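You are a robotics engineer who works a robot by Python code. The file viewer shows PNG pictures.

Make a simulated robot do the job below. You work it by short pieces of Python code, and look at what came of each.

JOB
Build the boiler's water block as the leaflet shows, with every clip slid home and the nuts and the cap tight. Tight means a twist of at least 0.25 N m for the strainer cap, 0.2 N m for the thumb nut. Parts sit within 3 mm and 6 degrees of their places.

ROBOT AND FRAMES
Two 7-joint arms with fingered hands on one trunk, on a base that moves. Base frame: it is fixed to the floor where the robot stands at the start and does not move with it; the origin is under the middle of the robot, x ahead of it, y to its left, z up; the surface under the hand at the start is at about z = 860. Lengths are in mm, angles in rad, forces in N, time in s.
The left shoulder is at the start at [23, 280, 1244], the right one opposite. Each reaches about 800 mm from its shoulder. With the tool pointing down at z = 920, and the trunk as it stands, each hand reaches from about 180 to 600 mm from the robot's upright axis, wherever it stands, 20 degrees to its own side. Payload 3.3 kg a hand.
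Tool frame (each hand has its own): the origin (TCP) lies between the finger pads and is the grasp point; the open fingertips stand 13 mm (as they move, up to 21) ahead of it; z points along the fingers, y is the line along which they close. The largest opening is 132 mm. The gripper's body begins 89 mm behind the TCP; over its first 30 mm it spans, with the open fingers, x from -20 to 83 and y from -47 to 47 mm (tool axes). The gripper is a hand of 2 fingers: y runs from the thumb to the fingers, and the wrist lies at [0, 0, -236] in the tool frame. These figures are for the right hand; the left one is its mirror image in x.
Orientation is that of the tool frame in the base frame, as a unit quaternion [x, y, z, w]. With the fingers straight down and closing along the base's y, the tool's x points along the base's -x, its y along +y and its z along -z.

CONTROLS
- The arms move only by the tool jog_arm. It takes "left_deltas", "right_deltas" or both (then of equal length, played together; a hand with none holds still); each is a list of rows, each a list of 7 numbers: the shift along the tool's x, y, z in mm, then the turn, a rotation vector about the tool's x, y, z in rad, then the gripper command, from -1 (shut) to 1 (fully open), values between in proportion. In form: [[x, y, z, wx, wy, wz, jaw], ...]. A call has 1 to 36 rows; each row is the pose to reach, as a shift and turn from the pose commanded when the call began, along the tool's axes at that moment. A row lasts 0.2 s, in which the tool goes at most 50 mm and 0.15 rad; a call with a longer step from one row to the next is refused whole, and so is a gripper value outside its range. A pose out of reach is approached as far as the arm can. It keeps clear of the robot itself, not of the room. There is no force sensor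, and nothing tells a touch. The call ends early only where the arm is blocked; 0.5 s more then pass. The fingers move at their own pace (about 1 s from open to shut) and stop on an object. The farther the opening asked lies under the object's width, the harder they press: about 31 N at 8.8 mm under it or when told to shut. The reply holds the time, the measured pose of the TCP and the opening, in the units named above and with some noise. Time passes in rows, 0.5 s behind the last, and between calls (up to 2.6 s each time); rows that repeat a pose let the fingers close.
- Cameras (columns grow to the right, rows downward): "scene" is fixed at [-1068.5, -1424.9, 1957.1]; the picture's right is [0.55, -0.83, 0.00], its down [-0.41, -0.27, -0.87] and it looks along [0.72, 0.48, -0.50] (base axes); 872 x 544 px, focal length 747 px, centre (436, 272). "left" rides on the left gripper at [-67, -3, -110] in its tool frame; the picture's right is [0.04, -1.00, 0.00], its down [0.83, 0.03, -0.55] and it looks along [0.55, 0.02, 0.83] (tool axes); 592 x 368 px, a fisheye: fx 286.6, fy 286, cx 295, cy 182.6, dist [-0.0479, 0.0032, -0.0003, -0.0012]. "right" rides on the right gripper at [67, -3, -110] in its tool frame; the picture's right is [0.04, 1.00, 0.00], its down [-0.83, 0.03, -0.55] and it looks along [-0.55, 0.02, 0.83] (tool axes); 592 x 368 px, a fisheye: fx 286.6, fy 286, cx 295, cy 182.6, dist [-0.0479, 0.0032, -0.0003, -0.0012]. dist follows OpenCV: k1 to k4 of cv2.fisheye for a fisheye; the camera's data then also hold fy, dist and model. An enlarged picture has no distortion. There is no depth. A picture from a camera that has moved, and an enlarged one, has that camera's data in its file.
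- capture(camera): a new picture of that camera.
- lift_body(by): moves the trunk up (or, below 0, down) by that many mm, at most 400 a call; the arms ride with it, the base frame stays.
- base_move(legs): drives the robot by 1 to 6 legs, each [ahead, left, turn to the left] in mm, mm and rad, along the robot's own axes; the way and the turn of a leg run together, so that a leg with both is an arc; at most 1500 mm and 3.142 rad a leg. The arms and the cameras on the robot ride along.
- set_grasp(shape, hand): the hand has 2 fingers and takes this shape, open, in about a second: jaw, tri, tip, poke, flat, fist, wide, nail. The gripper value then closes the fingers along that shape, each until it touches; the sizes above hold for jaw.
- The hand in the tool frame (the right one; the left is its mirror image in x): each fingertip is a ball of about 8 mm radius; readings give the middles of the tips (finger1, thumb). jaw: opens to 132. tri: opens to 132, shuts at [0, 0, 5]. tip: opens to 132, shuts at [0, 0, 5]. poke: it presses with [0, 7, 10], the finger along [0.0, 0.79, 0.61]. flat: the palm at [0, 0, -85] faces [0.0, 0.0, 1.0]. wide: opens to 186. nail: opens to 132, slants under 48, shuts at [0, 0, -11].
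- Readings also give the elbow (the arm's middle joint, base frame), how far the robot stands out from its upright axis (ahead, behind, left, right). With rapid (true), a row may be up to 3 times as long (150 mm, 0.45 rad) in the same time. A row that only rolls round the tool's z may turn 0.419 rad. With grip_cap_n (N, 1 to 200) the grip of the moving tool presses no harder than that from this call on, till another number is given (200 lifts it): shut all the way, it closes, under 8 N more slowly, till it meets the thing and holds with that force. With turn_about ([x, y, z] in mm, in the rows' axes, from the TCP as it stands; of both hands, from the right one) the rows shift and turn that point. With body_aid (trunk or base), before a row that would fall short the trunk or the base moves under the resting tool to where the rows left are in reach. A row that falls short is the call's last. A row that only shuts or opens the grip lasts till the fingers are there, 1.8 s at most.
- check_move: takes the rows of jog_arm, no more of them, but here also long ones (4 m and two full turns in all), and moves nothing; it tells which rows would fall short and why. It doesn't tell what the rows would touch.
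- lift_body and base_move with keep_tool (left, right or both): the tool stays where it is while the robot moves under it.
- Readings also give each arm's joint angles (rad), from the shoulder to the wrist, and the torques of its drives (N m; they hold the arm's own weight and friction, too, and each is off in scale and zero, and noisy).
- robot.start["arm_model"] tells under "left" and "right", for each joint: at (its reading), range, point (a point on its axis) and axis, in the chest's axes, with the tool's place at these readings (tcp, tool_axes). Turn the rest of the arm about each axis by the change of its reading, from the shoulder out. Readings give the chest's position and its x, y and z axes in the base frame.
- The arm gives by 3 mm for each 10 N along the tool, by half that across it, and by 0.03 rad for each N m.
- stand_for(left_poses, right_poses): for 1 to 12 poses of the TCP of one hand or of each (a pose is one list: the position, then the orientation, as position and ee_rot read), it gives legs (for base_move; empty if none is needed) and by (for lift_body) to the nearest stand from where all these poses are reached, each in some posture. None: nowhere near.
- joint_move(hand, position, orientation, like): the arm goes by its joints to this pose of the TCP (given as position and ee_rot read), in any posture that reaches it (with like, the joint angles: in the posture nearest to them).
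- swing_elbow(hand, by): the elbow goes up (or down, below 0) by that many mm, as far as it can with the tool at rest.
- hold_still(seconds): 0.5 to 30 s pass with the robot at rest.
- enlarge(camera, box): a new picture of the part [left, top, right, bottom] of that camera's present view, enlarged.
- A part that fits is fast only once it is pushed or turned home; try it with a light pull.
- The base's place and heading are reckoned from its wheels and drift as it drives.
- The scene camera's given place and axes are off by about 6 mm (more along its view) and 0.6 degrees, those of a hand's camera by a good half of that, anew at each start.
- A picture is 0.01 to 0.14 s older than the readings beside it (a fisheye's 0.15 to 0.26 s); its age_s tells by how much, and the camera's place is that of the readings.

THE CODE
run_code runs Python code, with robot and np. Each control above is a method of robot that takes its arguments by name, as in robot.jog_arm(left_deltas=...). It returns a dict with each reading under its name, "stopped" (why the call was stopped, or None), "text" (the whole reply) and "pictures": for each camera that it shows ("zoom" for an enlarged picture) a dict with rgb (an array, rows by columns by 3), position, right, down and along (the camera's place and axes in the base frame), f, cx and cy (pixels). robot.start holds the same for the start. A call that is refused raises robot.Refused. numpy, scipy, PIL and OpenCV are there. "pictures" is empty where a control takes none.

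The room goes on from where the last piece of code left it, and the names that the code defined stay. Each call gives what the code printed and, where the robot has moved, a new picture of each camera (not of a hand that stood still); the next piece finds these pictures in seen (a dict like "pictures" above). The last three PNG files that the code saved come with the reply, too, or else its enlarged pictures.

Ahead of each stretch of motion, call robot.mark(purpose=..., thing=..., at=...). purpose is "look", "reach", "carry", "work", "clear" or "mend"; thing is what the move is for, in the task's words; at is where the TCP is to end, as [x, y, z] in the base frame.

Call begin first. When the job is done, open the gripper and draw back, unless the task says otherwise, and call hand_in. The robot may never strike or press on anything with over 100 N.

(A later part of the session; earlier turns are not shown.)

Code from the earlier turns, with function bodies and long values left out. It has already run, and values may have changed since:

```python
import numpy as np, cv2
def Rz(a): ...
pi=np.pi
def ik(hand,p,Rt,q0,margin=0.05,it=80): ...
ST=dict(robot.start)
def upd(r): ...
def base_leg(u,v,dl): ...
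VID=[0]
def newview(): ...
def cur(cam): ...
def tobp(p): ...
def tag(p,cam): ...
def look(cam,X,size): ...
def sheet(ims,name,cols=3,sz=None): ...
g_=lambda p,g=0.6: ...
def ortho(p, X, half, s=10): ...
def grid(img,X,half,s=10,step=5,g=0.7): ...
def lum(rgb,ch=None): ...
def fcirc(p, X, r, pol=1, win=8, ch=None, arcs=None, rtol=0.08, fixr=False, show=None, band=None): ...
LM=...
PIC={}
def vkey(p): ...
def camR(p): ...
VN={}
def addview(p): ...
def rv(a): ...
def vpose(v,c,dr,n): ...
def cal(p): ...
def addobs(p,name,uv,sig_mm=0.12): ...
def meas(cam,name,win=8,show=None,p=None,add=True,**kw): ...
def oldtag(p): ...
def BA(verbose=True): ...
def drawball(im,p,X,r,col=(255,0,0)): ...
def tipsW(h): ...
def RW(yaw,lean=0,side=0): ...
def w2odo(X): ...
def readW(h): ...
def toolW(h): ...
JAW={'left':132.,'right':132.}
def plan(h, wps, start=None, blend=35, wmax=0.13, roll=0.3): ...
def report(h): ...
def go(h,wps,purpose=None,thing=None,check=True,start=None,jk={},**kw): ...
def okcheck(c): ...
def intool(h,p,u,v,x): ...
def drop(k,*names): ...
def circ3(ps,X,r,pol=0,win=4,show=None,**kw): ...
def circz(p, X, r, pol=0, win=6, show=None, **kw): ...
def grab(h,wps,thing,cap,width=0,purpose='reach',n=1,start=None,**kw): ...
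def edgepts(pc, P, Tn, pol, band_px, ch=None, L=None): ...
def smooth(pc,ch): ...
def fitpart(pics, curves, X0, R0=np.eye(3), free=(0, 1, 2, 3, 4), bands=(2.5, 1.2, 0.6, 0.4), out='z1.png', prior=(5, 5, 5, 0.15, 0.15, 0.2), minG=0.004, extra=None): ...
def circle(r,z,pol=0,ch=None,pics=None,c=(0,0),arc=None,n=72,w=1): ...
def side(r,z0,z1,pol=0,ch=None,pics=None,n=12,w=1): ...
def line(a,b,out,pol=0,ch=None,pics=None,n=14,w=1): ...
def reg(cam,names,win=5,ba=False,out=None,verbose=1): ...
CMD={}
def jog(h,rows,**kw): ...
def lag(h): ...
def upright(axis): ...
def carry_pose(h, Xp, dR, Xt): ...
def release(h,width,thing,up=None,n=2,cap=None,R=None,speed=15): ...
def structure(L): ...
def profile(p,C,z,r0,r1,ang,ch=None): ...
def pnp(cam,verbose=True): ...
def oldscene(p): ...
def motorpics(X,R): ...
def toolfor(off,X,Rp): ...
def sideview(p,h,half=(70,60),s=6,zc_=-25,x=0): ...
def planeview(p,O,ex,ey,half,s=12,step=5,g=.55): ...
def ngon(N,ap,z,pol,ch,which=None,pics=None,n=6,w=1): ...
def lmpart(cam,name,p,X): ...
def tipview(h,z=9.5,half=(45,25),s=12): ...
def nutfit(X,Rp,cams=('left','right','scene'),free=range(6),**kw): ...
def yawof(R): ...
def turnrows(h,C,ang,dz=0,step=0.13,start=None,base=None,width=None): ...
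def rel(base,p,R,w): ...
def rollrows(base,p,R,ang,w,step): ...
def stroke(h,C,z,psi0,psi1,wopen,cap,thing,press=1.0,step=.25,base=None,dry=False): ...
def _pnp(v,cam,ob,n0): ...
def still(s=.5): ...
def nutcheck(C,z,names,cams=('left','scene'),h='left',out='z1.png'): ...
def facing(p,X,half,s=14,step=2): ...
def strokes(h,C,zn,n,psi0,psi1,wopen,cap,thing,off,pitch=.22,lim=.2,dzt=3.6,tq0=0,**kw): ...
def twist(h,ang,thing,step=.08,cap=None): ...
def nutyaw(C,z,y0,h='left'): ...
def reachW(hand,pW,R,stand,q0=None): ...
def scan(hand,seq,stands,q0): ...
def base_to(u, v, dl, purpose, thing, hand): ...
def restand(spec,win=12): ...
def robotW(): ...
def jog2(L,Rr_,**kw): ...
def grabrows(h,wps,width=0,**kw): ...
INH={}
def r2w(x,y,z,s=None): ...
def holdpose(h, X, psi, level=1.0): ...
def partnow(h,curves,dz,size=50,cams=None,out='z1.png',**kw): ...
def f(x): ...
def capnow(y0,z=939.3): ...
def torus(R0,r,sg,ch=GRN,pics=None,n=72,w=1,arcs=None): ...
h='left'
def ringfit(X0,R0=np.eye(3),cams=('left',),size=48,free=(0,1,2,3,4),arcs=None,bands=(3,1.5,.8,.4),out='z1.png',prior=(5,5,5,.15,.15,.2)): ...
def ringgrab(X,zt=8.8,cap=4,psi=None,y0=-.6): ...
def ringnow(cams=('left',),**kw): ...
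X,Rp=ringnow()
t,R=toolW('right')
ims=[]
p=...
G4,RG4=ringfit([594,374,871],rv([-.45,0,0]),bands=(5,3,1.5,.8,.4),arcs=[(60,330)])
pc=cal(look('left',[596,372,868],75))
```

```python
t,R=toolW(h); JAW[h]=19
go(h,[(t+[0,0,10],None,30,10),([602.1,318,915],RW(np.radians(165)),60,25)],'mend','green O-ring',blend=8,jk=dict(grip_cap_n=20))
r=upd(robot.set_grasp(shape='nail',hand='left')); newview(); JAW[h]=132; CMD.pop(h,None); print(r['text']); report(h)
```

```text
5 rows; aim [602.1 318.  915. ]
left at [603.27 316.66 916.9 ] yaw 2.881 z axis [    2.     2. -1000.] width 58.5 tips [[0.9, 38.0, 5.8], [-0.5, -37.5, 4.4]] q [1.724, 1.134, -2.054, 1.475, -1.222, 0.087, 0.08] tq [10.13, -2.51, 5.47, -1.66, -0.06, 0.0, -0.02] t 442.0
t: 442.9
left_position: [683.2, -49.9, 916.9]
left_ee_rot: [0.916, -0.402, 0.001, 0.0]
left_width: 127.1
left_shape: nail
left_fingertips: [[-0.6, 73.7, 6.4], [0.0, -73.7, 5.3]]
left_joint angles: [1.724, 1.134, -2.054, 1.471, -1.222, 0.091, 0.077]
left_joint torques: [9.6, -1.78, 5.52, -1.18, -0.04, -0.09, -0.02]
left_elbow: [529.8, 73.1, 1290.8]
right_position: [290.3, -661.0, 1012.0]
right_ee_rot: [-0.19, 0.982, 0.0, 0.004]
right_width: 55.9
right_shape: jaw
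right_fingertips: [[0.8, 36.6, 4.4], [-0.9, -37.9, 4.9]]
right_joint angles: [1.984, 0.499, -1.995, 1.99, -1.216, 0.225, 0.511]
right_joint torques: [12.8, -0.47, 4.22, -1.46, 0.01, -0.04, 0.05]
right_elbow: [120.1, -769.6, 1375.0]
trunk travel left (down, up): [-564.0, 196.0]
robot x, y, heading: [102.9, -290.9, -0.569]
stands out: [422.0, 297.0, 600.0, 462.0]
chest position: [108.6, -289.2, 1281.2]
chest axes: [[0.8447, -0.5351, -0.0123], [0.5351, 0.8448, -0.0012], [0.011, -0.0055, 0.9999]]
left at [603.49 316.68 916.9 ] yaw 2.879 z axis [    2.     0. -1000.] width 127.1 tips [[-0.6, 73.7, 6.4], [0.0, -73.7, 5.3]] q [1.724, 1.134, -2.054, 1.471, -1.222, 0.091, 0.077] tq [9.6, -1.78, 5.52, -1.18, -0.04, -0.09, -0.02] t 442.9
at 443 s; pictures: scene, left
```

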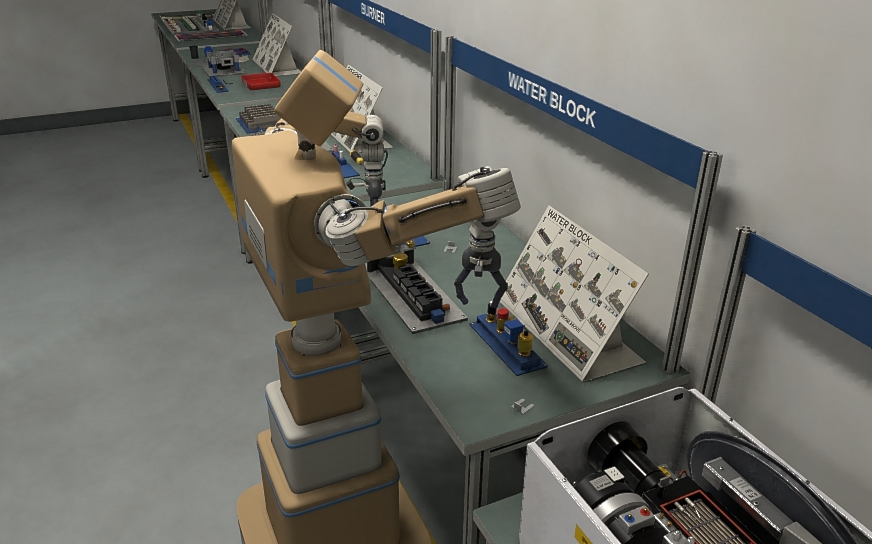

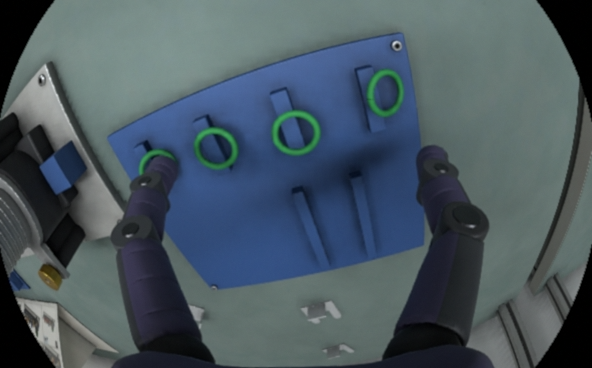

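```python
drop(('left',VID[0]))
still(); reg('left',['tS1','tS2','sNL','g2','g3'])
G3,_=ringfit(LM['g3'],out=None); G2,_=ringfit(LM['g2'],out=None); G4b,RG4b=ringfit(G4,RG4,out=None)
PIC['H','g4']=look('left',G4,70); PIC['H','g3']=look('left',G3,70); PIC['H','g2']=look('left',G2,70)
go(h,[([602.1,318,908],None,38,25),([602.1,318,898],None,38,8)],'reach','green O-ring',blend=0)
still(); report(h)
t,R=toolW(h); sideview(look('left',t+R@[0,0,-15],130),'left',half=(70,45),s=8,zc_=-15).save('z2.png'); tipview('left',z=0,half=(60,30),s=10).save('z3.png')
```

```text
tS1 [-0.81  0.23] r1.67 q0.00  | tS2 [-1.48  0.7 ] r1.58 q0.03  | sNL [-0.9   0.99] r2.36 q0.00  | g2 [-1.13  0.6 ] r14.27 q0.10 DROPPED | g3 [-1.    0.63] r14.21 q0.06  | 
pnp left [ 0.67 -0.85  0.64  1.77 -0.34  1.39] {'tS1': 0.4, 'tS2': 0.1, 'sNL': 0.1, 'g3': 0.5}
toolW [602.33 317.13 916.15] z [    1.     3. -1000.] read [603.49 316.68 916.9 ]
part at [602.05 317.97 873.58] axis [ -10.    2. 1000.] yaw 0.000 sd [0.07 0.03 0.18 5.65 5.04] n 144 med res 0.68
part at [596.27 268.93 873.63] axis [  -2.    2. 1000.] yaw 0.000 sd [0.07 0.08 0.18 3.99 3.92] n 144 med res 0.56
part at [592.92 374.66 871.59] axis [ -3. 446. 895.] yaw 0.000 sd [0.07 0.05 0.2  2.56 2.95] n 144 med res 0.44
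7 rows; aim [602.1 318.  898. ]
left at [602.   319.04 897.9 ] yaw 2.879 z axis [    2.     2. -1000.] width 47.3 tips [[0.1, 27.2, -9.5], [-0.1, -29.4, -10.9]] q [1.667, 1.121, -2.059, 1.445, -1.164, 0.084, 0.07] tq [10.23, -1.07, 5.57, -0.89, -0.09, -0.13, -0.02] t 445.7
left at [602.43 318.73 899.2 ] yaw 2.879 z axis [    2.     0. -1000.] width 38.3 tips [[0.7, 25.5, -10.6], [0.4, -29.6, -10.7]] q [1.667, 1.119, -2.059, 1.442, -1.164, 0.084, 0.068] tq [9.77, -1.12, 5.44, -1.18, -0.03, -0.08, 0.0] t 446.3
at 446 s; pictures: scene, left, z2.png, z3.png
```

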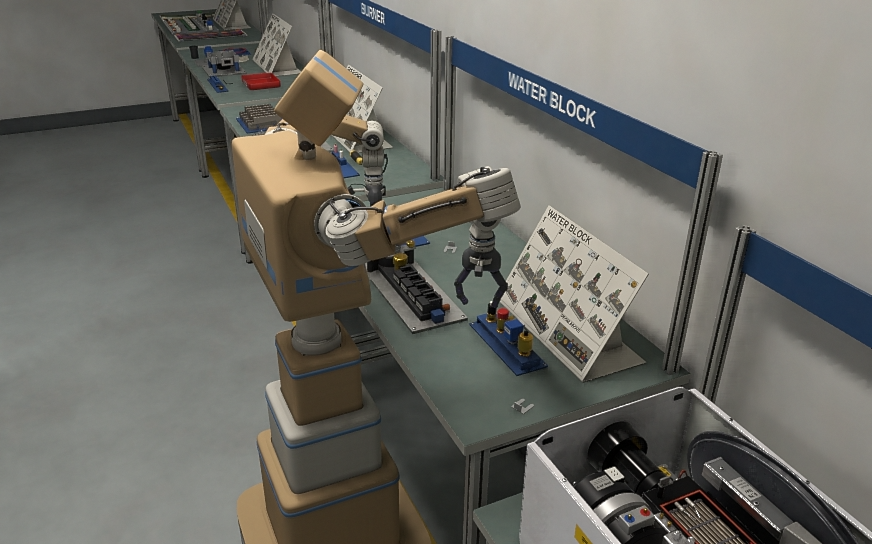

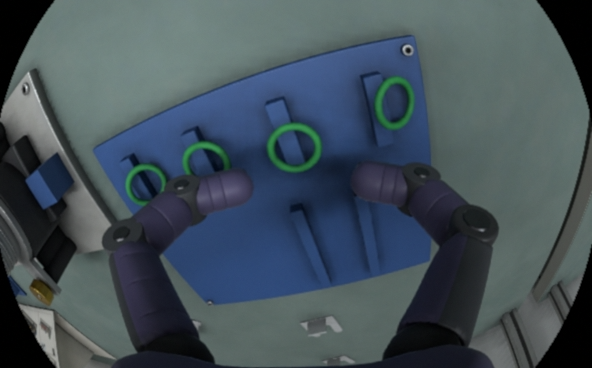

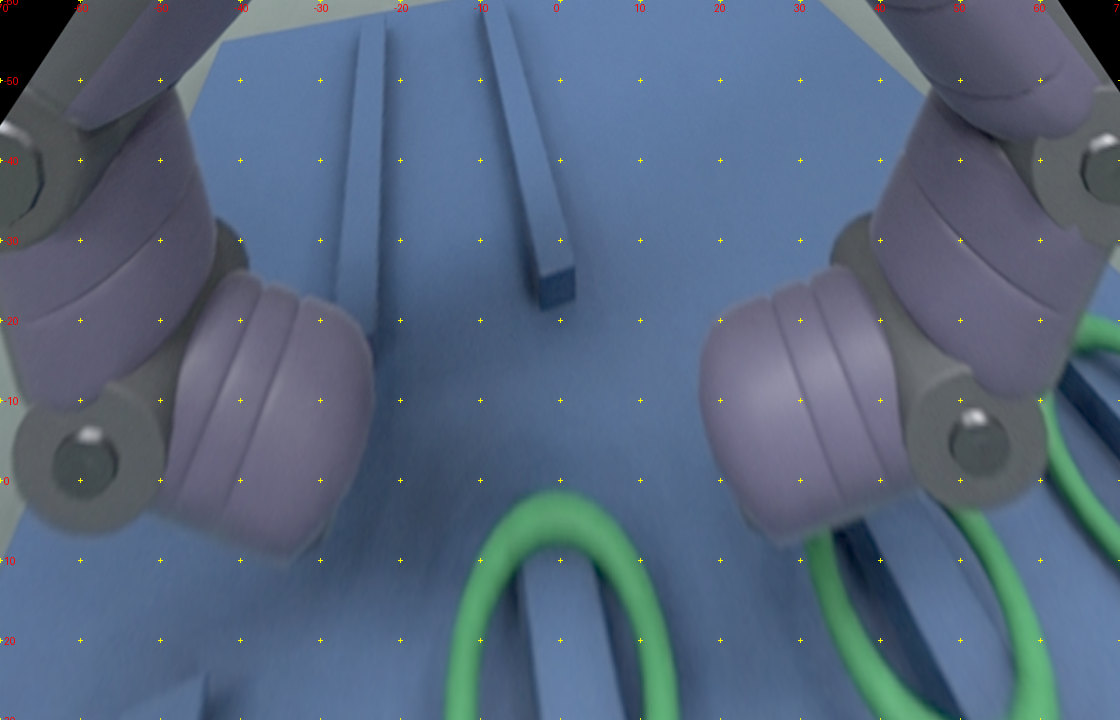

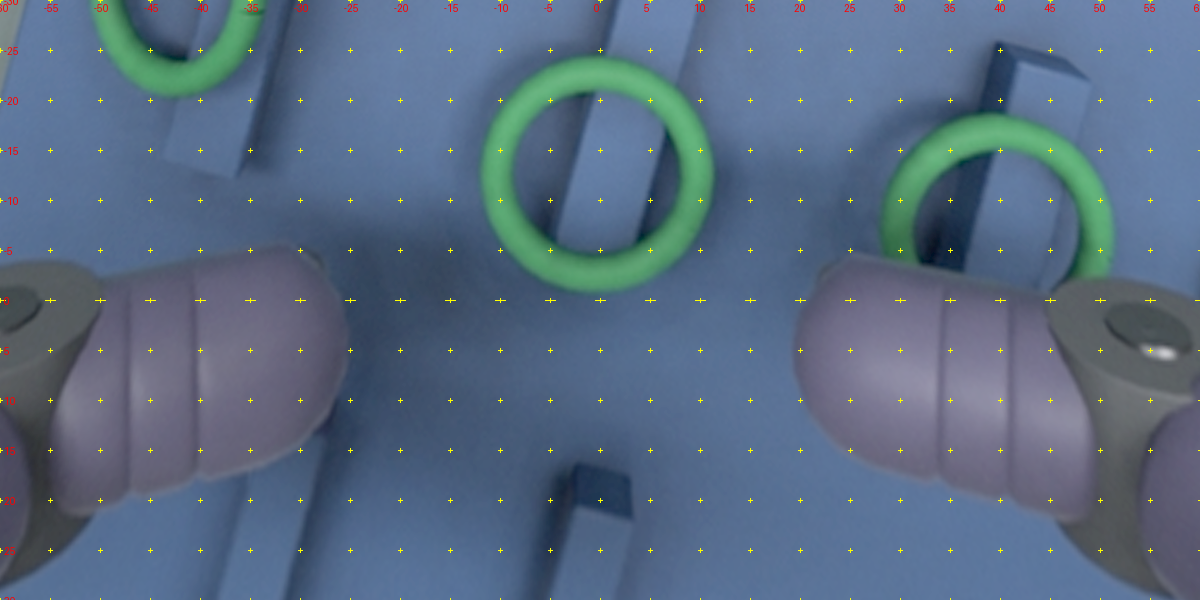

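```python
PS=np.radians(158); Rg=RW(PS); P=G3-Rg@[0,-2.,0]+[0,0,8]
go(h,[(P,Rg,30,7)],'reach','green O-ring')
still(); report(h); reg('left',['tS1','tS2','sNL'])
X,Rp=ringfit(G3); t,R=toolW(h); print(R.T@(X-t))
tipview('left',z=-10.6,half=(40,25),s=14).save('z3.png')
```

```text
4 rows; aim [601.3  316.11 881.58]
left at [601.3  314.34 883.4 ] yaw 2.761 z axis [   -4.    -2. -1000.] width 29.9 tips [[0.3, 23.2, -10.9], [-0.5, -23.4, -10.9]] q [1.625, 1.1, -2.075, 1.428, -1.114, 0.084, -0.038] tq [9.86, -1.47, 5.4, -0.82, 0.0, -0.14, 0.05] t 447.6
left at [601.29 314.93 883.4 ] yaw 2.761 z axis [   -4.    -2. -1000.] width 30.0 tips [[0.3, 23.2, -10.9], [-0.5, -23.4, -10.9]] q [1.625, 1.101, -2.075, 1.428, -1.114, 0.086, -0.04] tq [9.92, -0.79, 4.98, -1.07, -0.09, -0.1, 0.01] t 448.1
tS1 [-0.04 -1.07] r1.66 q0.00  | tS2 [-0.27  0.25] r1.58 q0.03  | sNL [ 0.54 -0.95] r2.05 q0.13 DROPPED | 
pnp left [-0.24  0.87  0.53  0.35 -0.34 -2.61] {'tS1': 0.1, 'tS2': 0.0}
toolW [601.04 314.49 880.76] z [   -6.    -2. -1000.] read [601.29 314.93 883.4 ]
part at [601.94 318.13 874.  ] axis [  -5.   -4. 1000.] yaw -0.000 sd [0.07 0.03 0.14 4.04 3.67] n 144 med res 0.55
[-0.49 -3.74  6.75]
at 448 s; pictures: scene, left, z1.png, z3.png
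```

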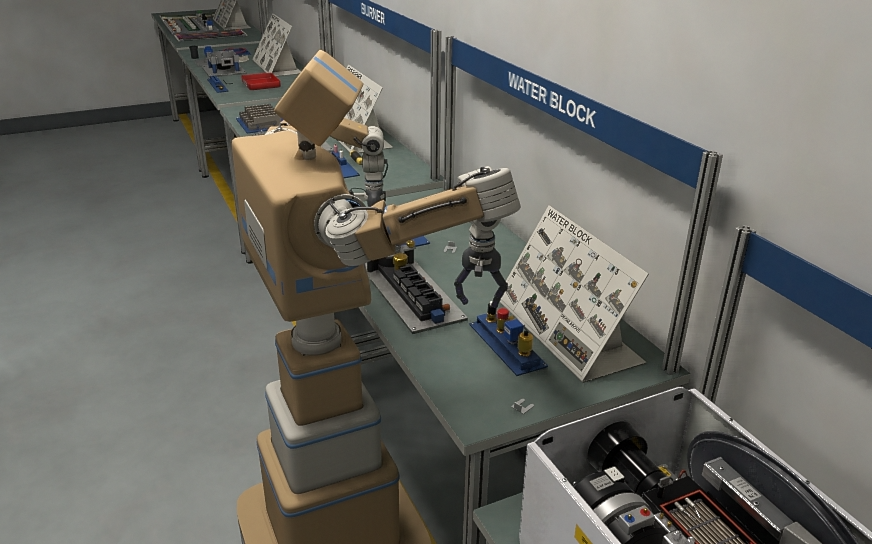

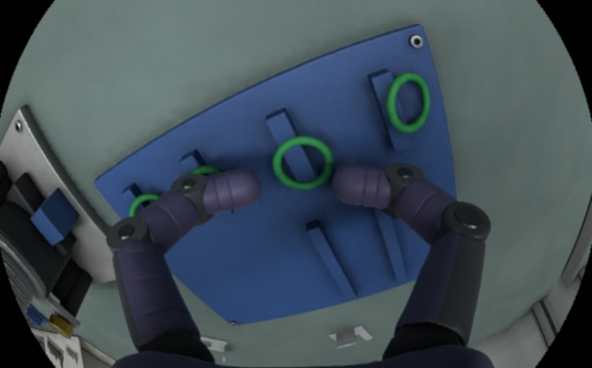

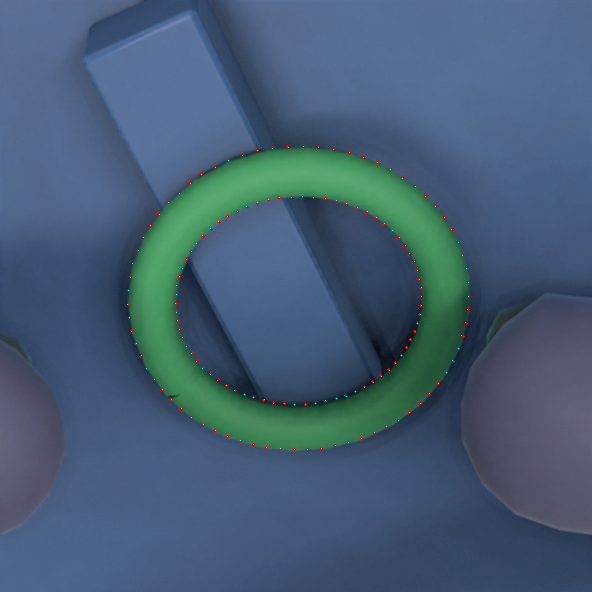

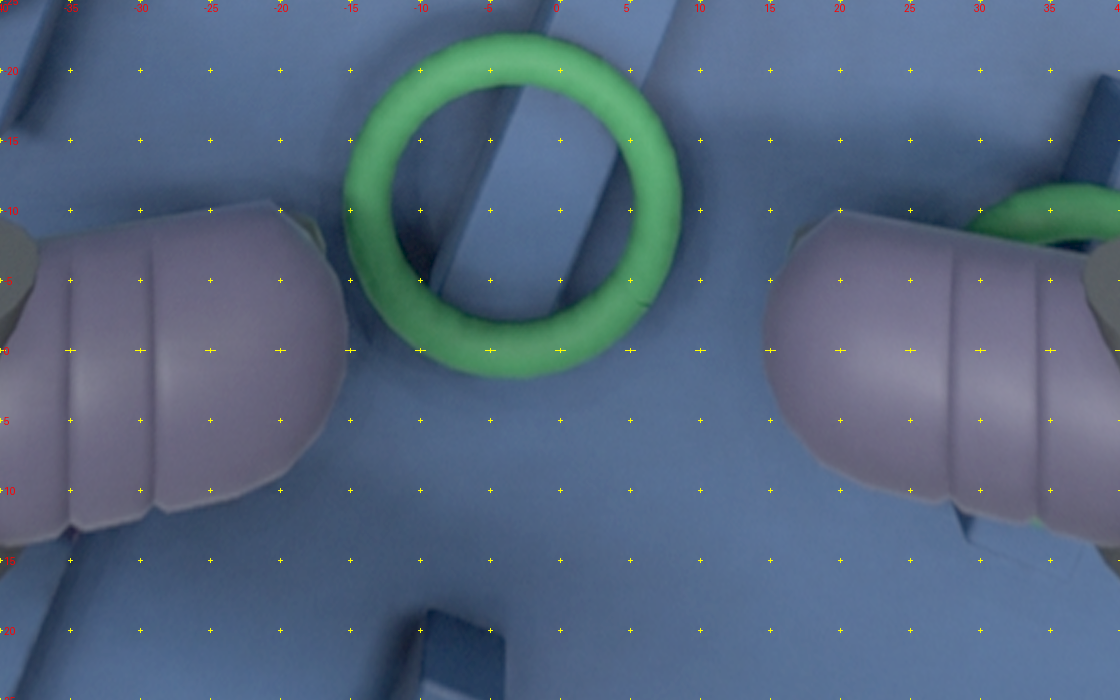

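```python
Xr=X-[0,0,.2]; P=Xr-R@[0,-1.0,-3.4]; print(P)
grab(h,[(P+[0,0,6],None,None,3),(P,None,None,3.5)],'green O-ring',5,blend=2)
still(); report(h); INH[h]=(np.array([0,-.5,-2.8]),R.T)
reg('left',['tS1','tS2']); X,Rp=ringnow(); tipview('left',z=-2.8,half=(40,25),s=14).save('z3.png')
```

```text
[601.55 317.19 870.4 ]
8 rows; aim [601.55 317.19 870.4 ]
left at [601.18 318.65 872.2 ] yaw 2.761 z axis [   -4.    -0. -1000.] width 24.4 tips [[-0.3, 18.7, -11.9], [0.0, -21.3, -11.8]] q [1.592, 1.089, -2.079, 1.391, -1.08, 0.091, -0.058] tq [9.84, -1.05, 5.12, -1.44, 0.1, -0.09, 0.04] t 450.2
left at [601.27 318.7  872.5 ] yaw 2.761 z axis [   -4.    -0. -1000.] width 23.8 tips [[-0.3, 18.7, -11.9], [0.0, -21.1, -10.3]] q [1.592, 1.089, -2.079, 1.391, -1.082, 0.091, -0.058] tq [9.92, -0.56, 5.09, -1.0, 0.17, 0.12, -0.05] t 450.7
tS1 [-1.76  0.28] r1.67 q0.00  | tS2 [-2.12  0.04] r1.59 q0.03  | 
pnp left [ 1.74 -0.29 -0.1   0.08 -0.79  1.51] {'tS1': 0.1, 'tS2': 0.0}
toolW [601.59 318.28 870.23] z [   -3.    -2. -1000.] read [601.27 318.7  872.5 ]
part at [602.87 318.79 873.39] axis [ -11.   23. 1000.] yaw 0.000 sd [0.14 0.06 0.25 4.54 4.96] n 100 med res 0.53
in hand [ 0.98 -0.94 -3.16] [  -21.   -14. -1000.]
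at 451 s; pictures: scene, left, z1.png, z3.png
```

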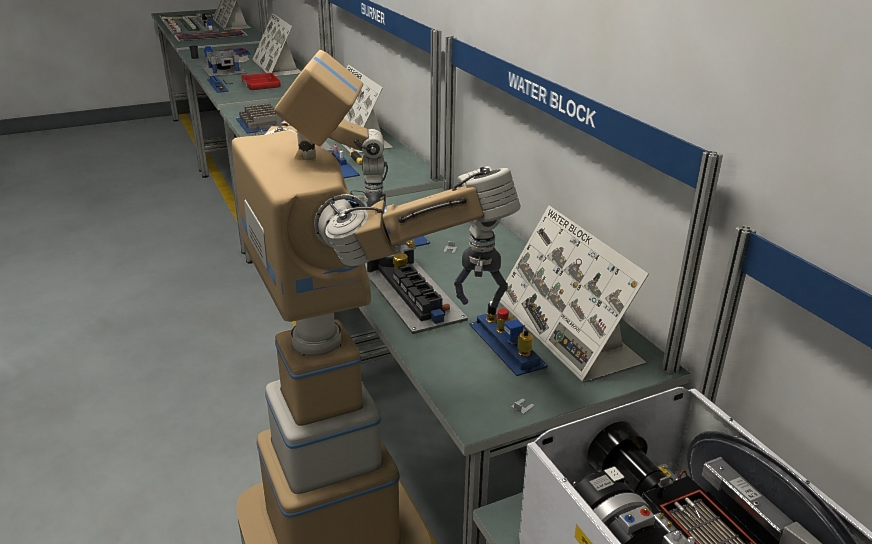

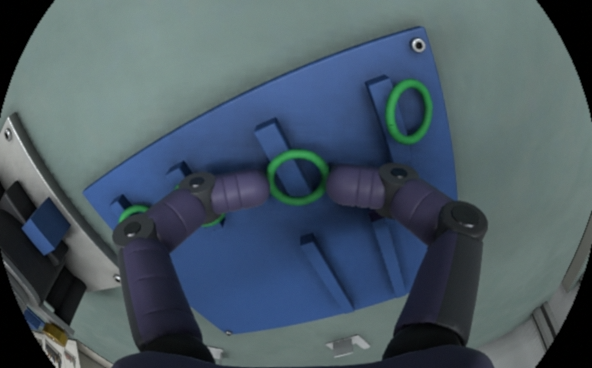

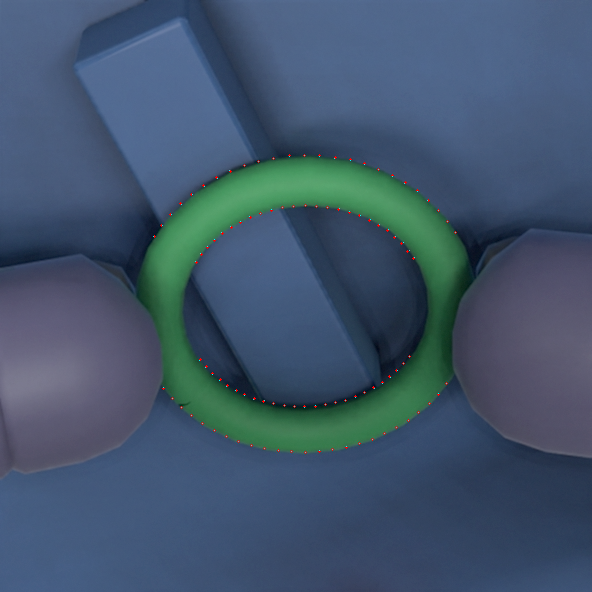

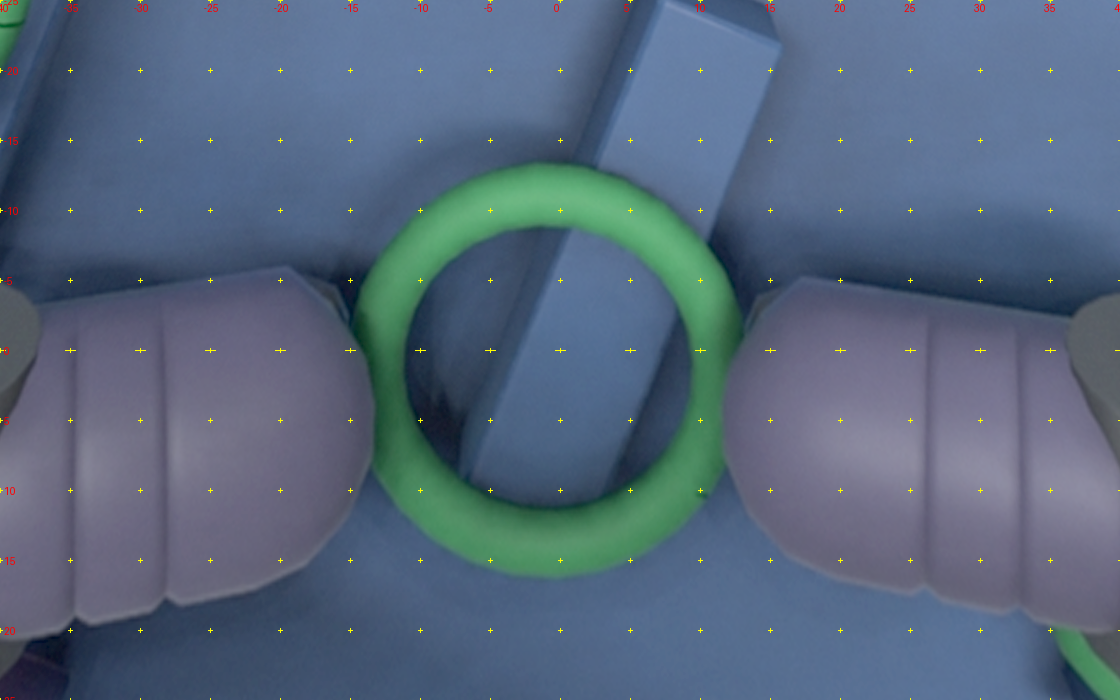

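```python
t,R=toolW(h)
go(h,[(t+[0,0,-1.6],None,None,1.5)],'reach','green O-ring'); still(); report(h)
reg('left',['tS1','tS2']); X,Rp=ringnow(); tipview('left',z=-2.8,half=(40,25),s=14).save('z3.png')
```

```text
2 rows; aim [601.59 318.28 868.63]
left at [601.44 318.81 872.1 ] yaw 2.759 z axis [   -2.    -0. -1000.] width 23.9 tips [[-0.3, 18.7, -11.9], [-0.4, -20.0, -11.3]] q [1.59, 1.087, -2.079, 1.388, -1.079, 0.093, -0.059] tq [8.27, -0.86, 4.68, -1.61, 0.3, -0.02, 0.0] t 451.4
left at [601.44 318.81 872.  ] yaw 2.759 z axis [   -2.    -0. -1000.] width 23.9 tips [[-0.3, 18.7, -11.9], [-0.4, -20.0, -11.3]] q [1.59, 1.087, -2.079, 1.386, -1.079, 0.093, -0.061] tq [8.71, -0.98, 4.72, -1.41, 0.2, -0.09, 0.05] t 451.9
tS1 [-1.85  0.27] r1.67 q0.00  | tS2 [-2.15 -0.06] r1.59 q0.03  | 
pnp left [ 1.85 -0.28 -0.14  0.15 -0.77  1.56] {'tS1': 0.1, 'tS2': 0.0}
toolW [601.8  318.37 869.75] z [   -3.    -2. -1000.] read [601.44 318.81 872.  ]
part at [603.   318.7  873.23] axis [ -12.    7. 1000.] yaw -0.000 sd [0.14 0.06 0.24 4.35 4.87] n 100 med res 0.47
in hand [ 0.99 -0.75 -3.48] [  -15.     1. -1000.]
at 452 s; pictures: scene, z1.png, z3.png
```

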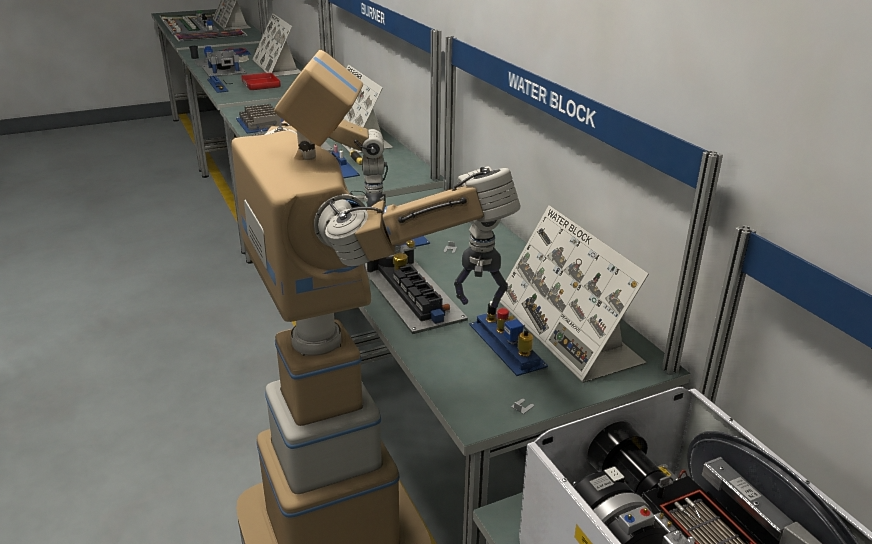

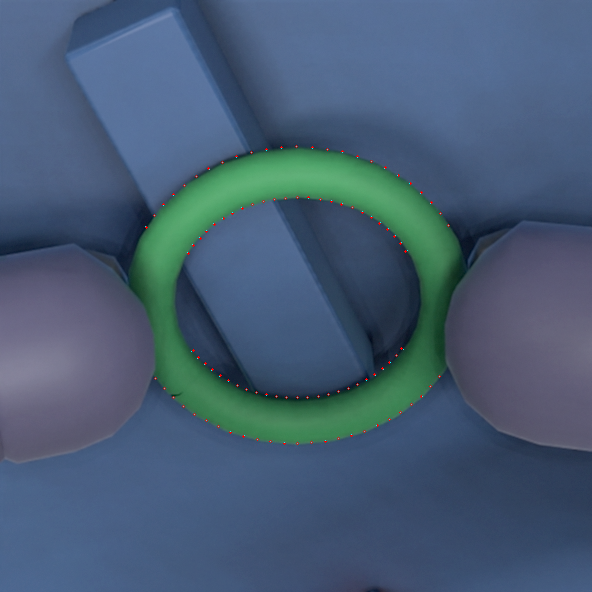

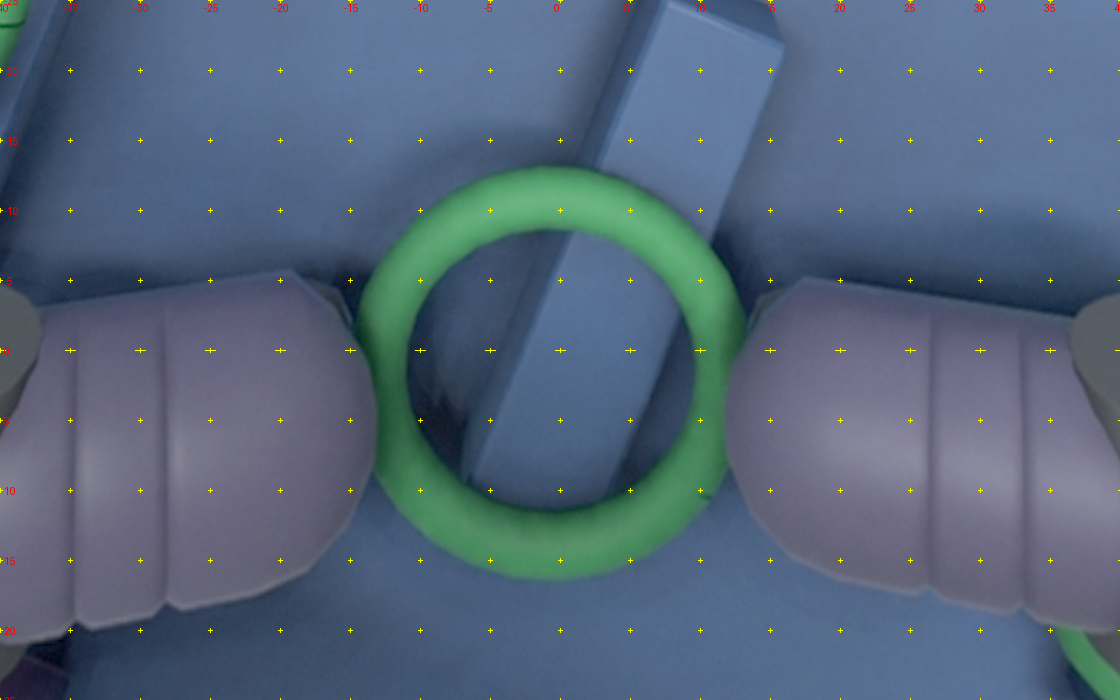

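```python
t,R=toolW(h)
go(h,[(t+[0,0,9],None,None,3)],'carry','green O-ring'); still(); report(h)
X,Rp=ringnow(); tipview('left',z=-2.8,half=(40,25),s=14).save('z3.png')
```

```text
5 rows; aim [601.8  318.37 878.75]
left at [601.86 319.07 878.  ] yaw 2.763 z axis [    0.    -2. -1000.] width 23.3 tips [[0.6, 19.0, -11.2], [-0.4, -20.0, -11.3]] q [1.609, 1.098, -2.072, 1.405, -1.103, 0.089, -0.056] tq [10.15, -1.37, 5.03, -1.57, -0.17, -0.1, 0.03] t 453.1
left at [601.86 319.07 877.9 ] yaw 2.763 z axis [    0.    -2. -1000.] width 23.3 tips [[0.6, 19.0, -11.2], [-0.4, -20.0, -11.3]] q [1.609, 1.098, -2.072, 1.405, -1.105, 0.089, -0.056] tq [9.56, -1.39, 5.41, -0.98, -0.09, -0.01, -0.02] t 453.6
part at [603.64 318.75 878.13] axis [ -20.   15. 1000.] yaw 0.002 sd [0.14 0.06 0.25 4.54 5.2 ] n 100 med res 0.50
in hand [ 1.41 -0.59 -1.14] [  -25.    -4. -1000.]
at 454 s; pictures: scene, left, z1.png, z3.png
```

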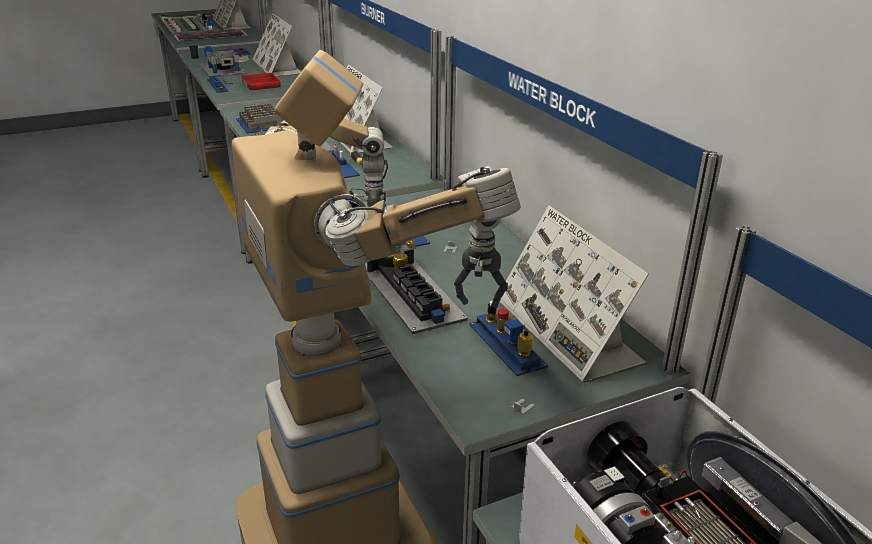

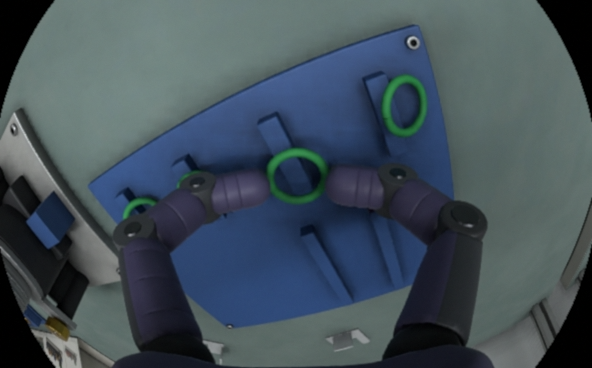

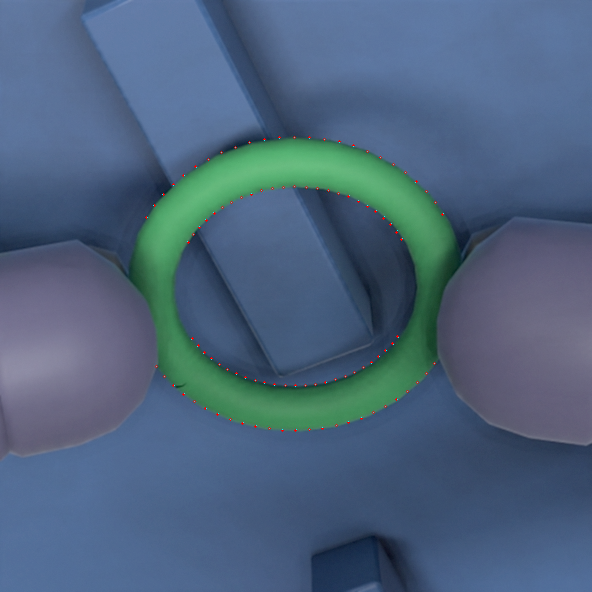

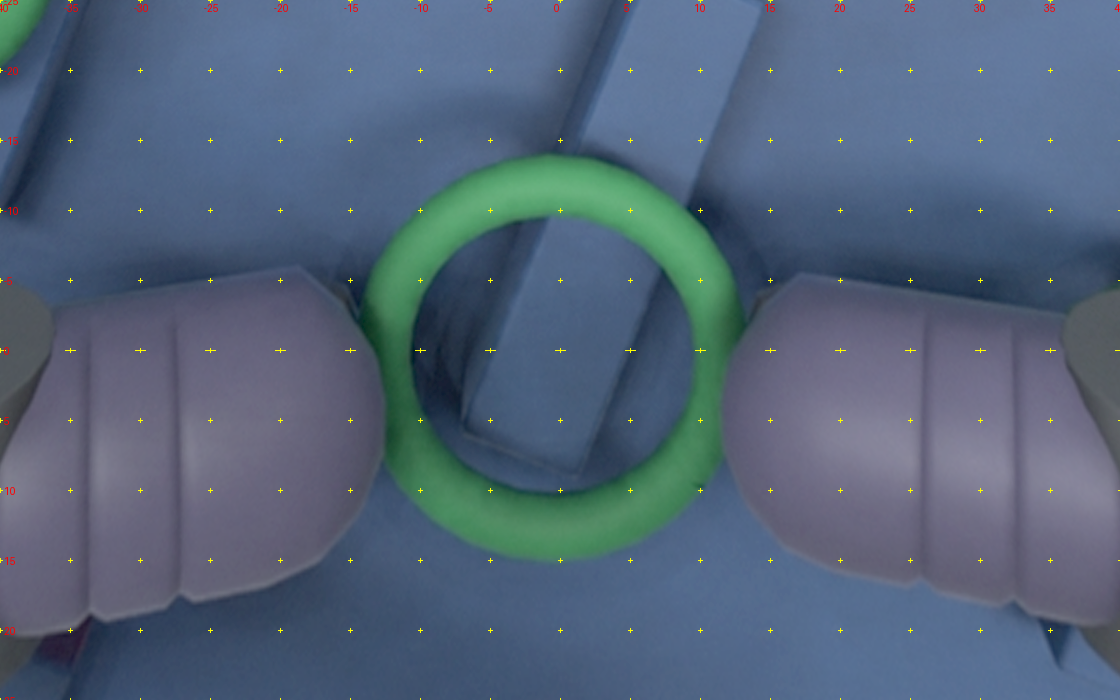

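```python
still(2.0); report(h); X,Rp=ringnow()
```

```text
left at [601.86 319.07 877.9 ] yaw 2.763 z axis [    0.    -2. -1000.] width 23.0 tips [[0.6, 19.0, -11.2], [-0.4, -20.0, -11.3]] q [1.609, 1.098, -2.072, 1.405, -1.105, 0.089, -0.056] tq [9.25, -0.74, 5.55, -1.57, -0.06, -0.09, -0.05] t 455.6
part at [603.48 318.43 878.13] axis [ -31.   -3. 1000.] yaw 0.002 sd [0.14 0.06 0.25 4.43 5.31] n 100 med res 0.54
in hand [ 1.39 -0.23 -1.14] [ -28.   17. -999.]
at 456 s; pictures: scene, z1.png
```

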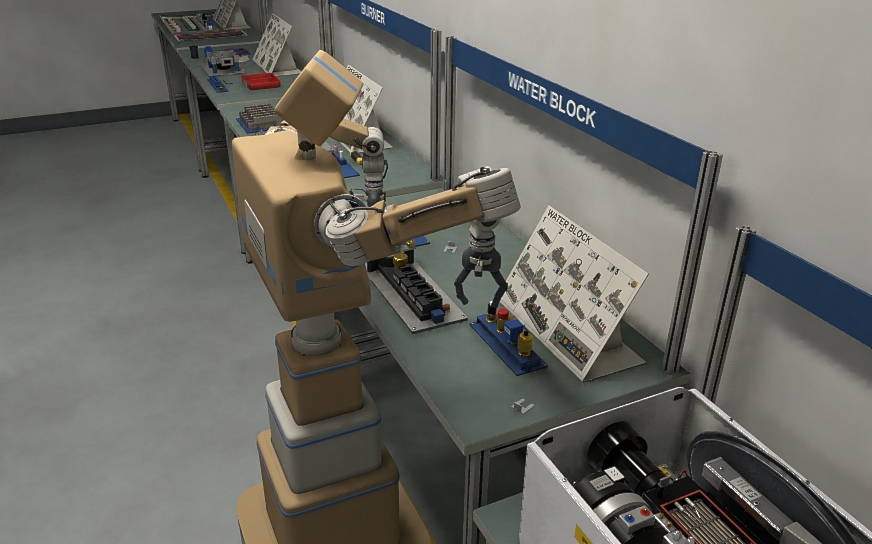

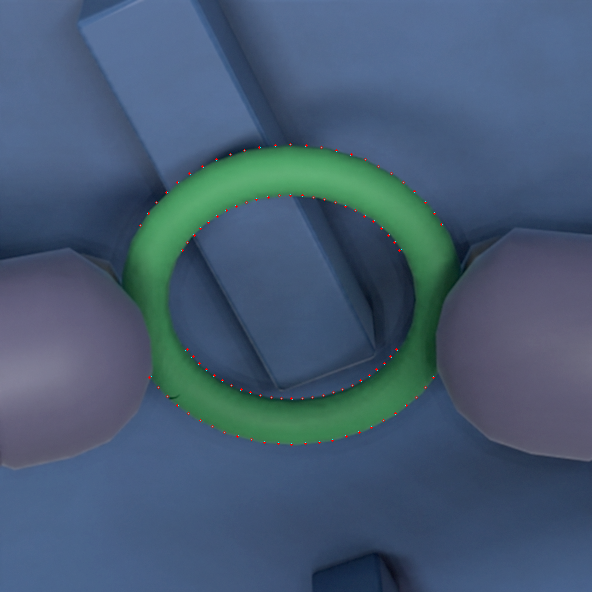

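```python
def ringcarry(b,z=934,psi=90):
    h='left'; t,R=toolW(h); B=np.array(LM[b]); Rg=RW(np.radians(psi)); P=np.array([B[0],B[1],z])-Rg@INH[h][0]
    y0=yawof(R)%(2*pi); ym=lambda f:RW(y0+(np.radians(psi)-y0)*f)
    wps=[(t+[0,0,35],None,None,16),([590,min(170,t[1]-10),1035],ym(.35),None,45),([570,10,1035],ym(.75),None,45),(P+[0,0,40],Rg,None,40),(P,None,None,14)]
    go(h,wps,'carry','green O-ring',blend=[25,50,45,25]); still()
ringcarry('b1')
reg('left',['b1','b2','b3','studN','studF'],out='z2.png'); X,Rp=ringnow(cams=('left',))
```

```text
18 rows; aim [560.75 -48.65 932.86]
left at [559.42 -49.2  934.2 ] yaw 1.570 z axis [    2.    -1. -1000.] width 21.7 tips [[0.6, 19.0, -11.2], [-0.1, -20.8, -10.2]] q [1.794, 0.246, -2.04, 1.998, -1.108, 0.017, 0.136] tq [12.29, -0.27, 5.2, -1.47, 0.03, -0.06, -0.03] t 460.1
b1 [ 1.06 -0.54] r9.54 q0.10 DROPPED | b2 [ 0.95 -0.21] r9.52 q0.05  | b3 [ 0.9  -0.11] r9.28 q0.09 DROPPED | studN [ 1.24 -4.7 ] r2.00 q0.11 DROPPED | numpy/_core/fromnumeric.py:3860: RuntimeWarning: Mean of empty slice.
  return _methods._mean(a, axis=axis, dtype=dtype,
numpy/_core/_methods.py:144: RuntimeWarning: invalid value encountered in scalar divide
  ret = ret.dtype.type(ret / rcount)
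studF [5. 5.] r2.00 qnan DROPPED | 
pnp left [-0.25  0.11 -0.07  0.15  0.18 -5.5 ] {'b2': 0.0}
toolW [559.24 -48.76 933.48] z [    2.     2. -1000.] read [559.56 -49.23 934.3 ]
part at [560.08 -49.54 936.16] axis [-18.  40. 999.] yaw -1.199 sd [0.02 0.17 0.28 6.17 4.83] n 100 med res 0.75
in hand [ 0.76 -0.85 -2.68] [ -42.   17. -999.]
at 461 s; pictures: scene, left, z2.png, z1.png
```

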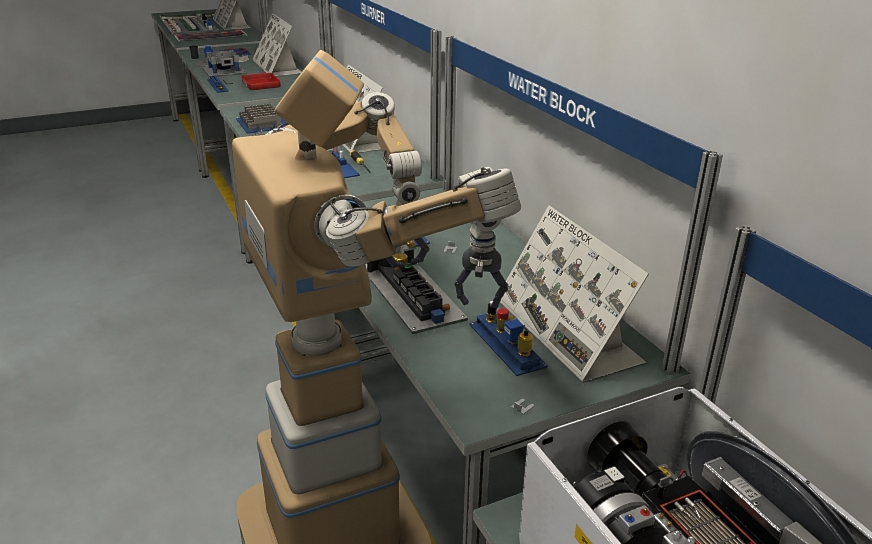

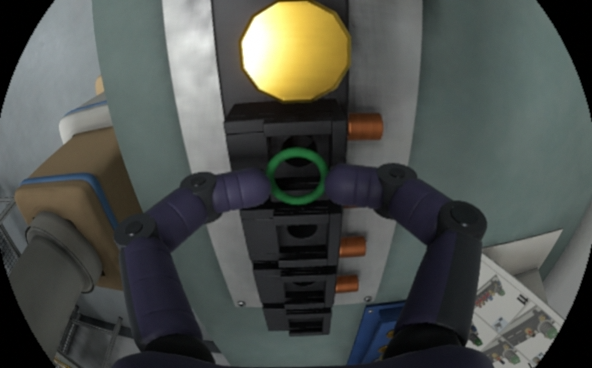

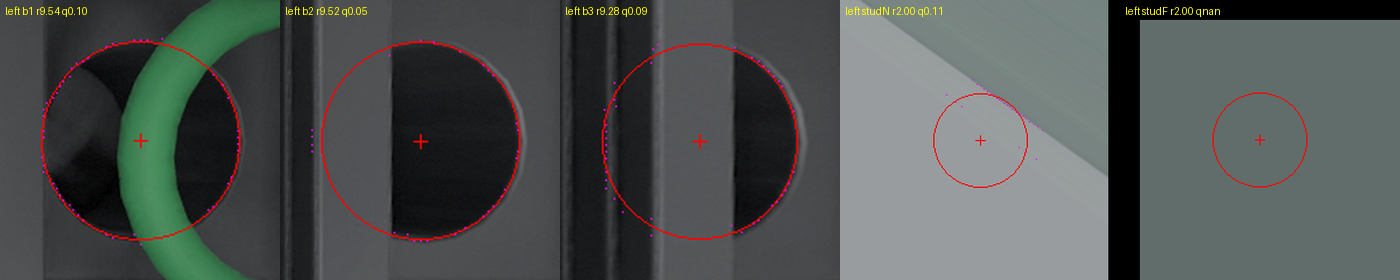

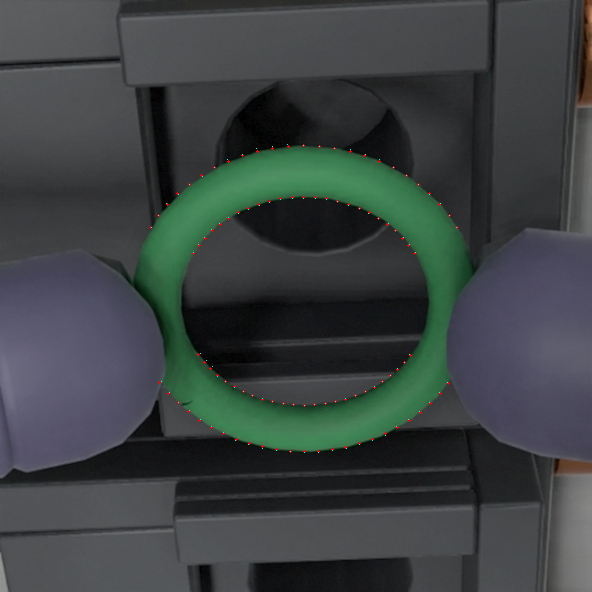

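```python
LM['capT']=np.array([561.,6.,939.55])
def capreg(cam):
    p=look(cam,LM['capT'],60)
    Xc,Rc=fitpart([p],[ngon(12,18.7,0,-1,None)],LM['capT'],Rz(-1.596),free=(0,1,5),bands=(1.2,.6,.4),out=None); lmpart(cam,'capT',p,Xc)
drop(('left',VID[0]),'b2'); VN[('left',VID[0])]=np.zeros(6)
capreg('left'); reg('left',['sNR','sFR'])
X,Rp=ringnow(cams=('left','scene'))
pc=cal(look('left',[558,-50,918],85))
sheet([grid(ortho(pc,[558,-50,z],32,s=10),[558,-50,z],32,s=10,g=.45) for z in(922,917,909.5)],'z3.png',3)
```

```text
part at [562.11   5.38 939.55] axis [   0.    0. 1000.] yaw -1.582 sd [0.03 0.02 6.2 ] n 72 med res 0.45
sNR [0.99 0.49] r2.27 q0.04  | sFR [0.51 0.26] r2.28 q0.04  | 
pnp left [-1.09  0.75  0.32 -0.98  0.2   1.39] {'capT': 0.1, 'sNR': 0.1, 'sFR': 0.1}
toolW [558.86 -48.27 933.94] z [    2.     1. -1000.] read [559.56 -49.23 934.3 ]
part at [559.68 -49.22 936.22] axis [-27.  46. 999.] yaw -1.192 sd [0.02 0.04 0.06 2.93 4.51] n 190 med res 0.61
in hand [ 0.94 -0.83 -2.29] [ -47.   25. -999.]
at 461 s; pictures: z1.png, z3.png
```

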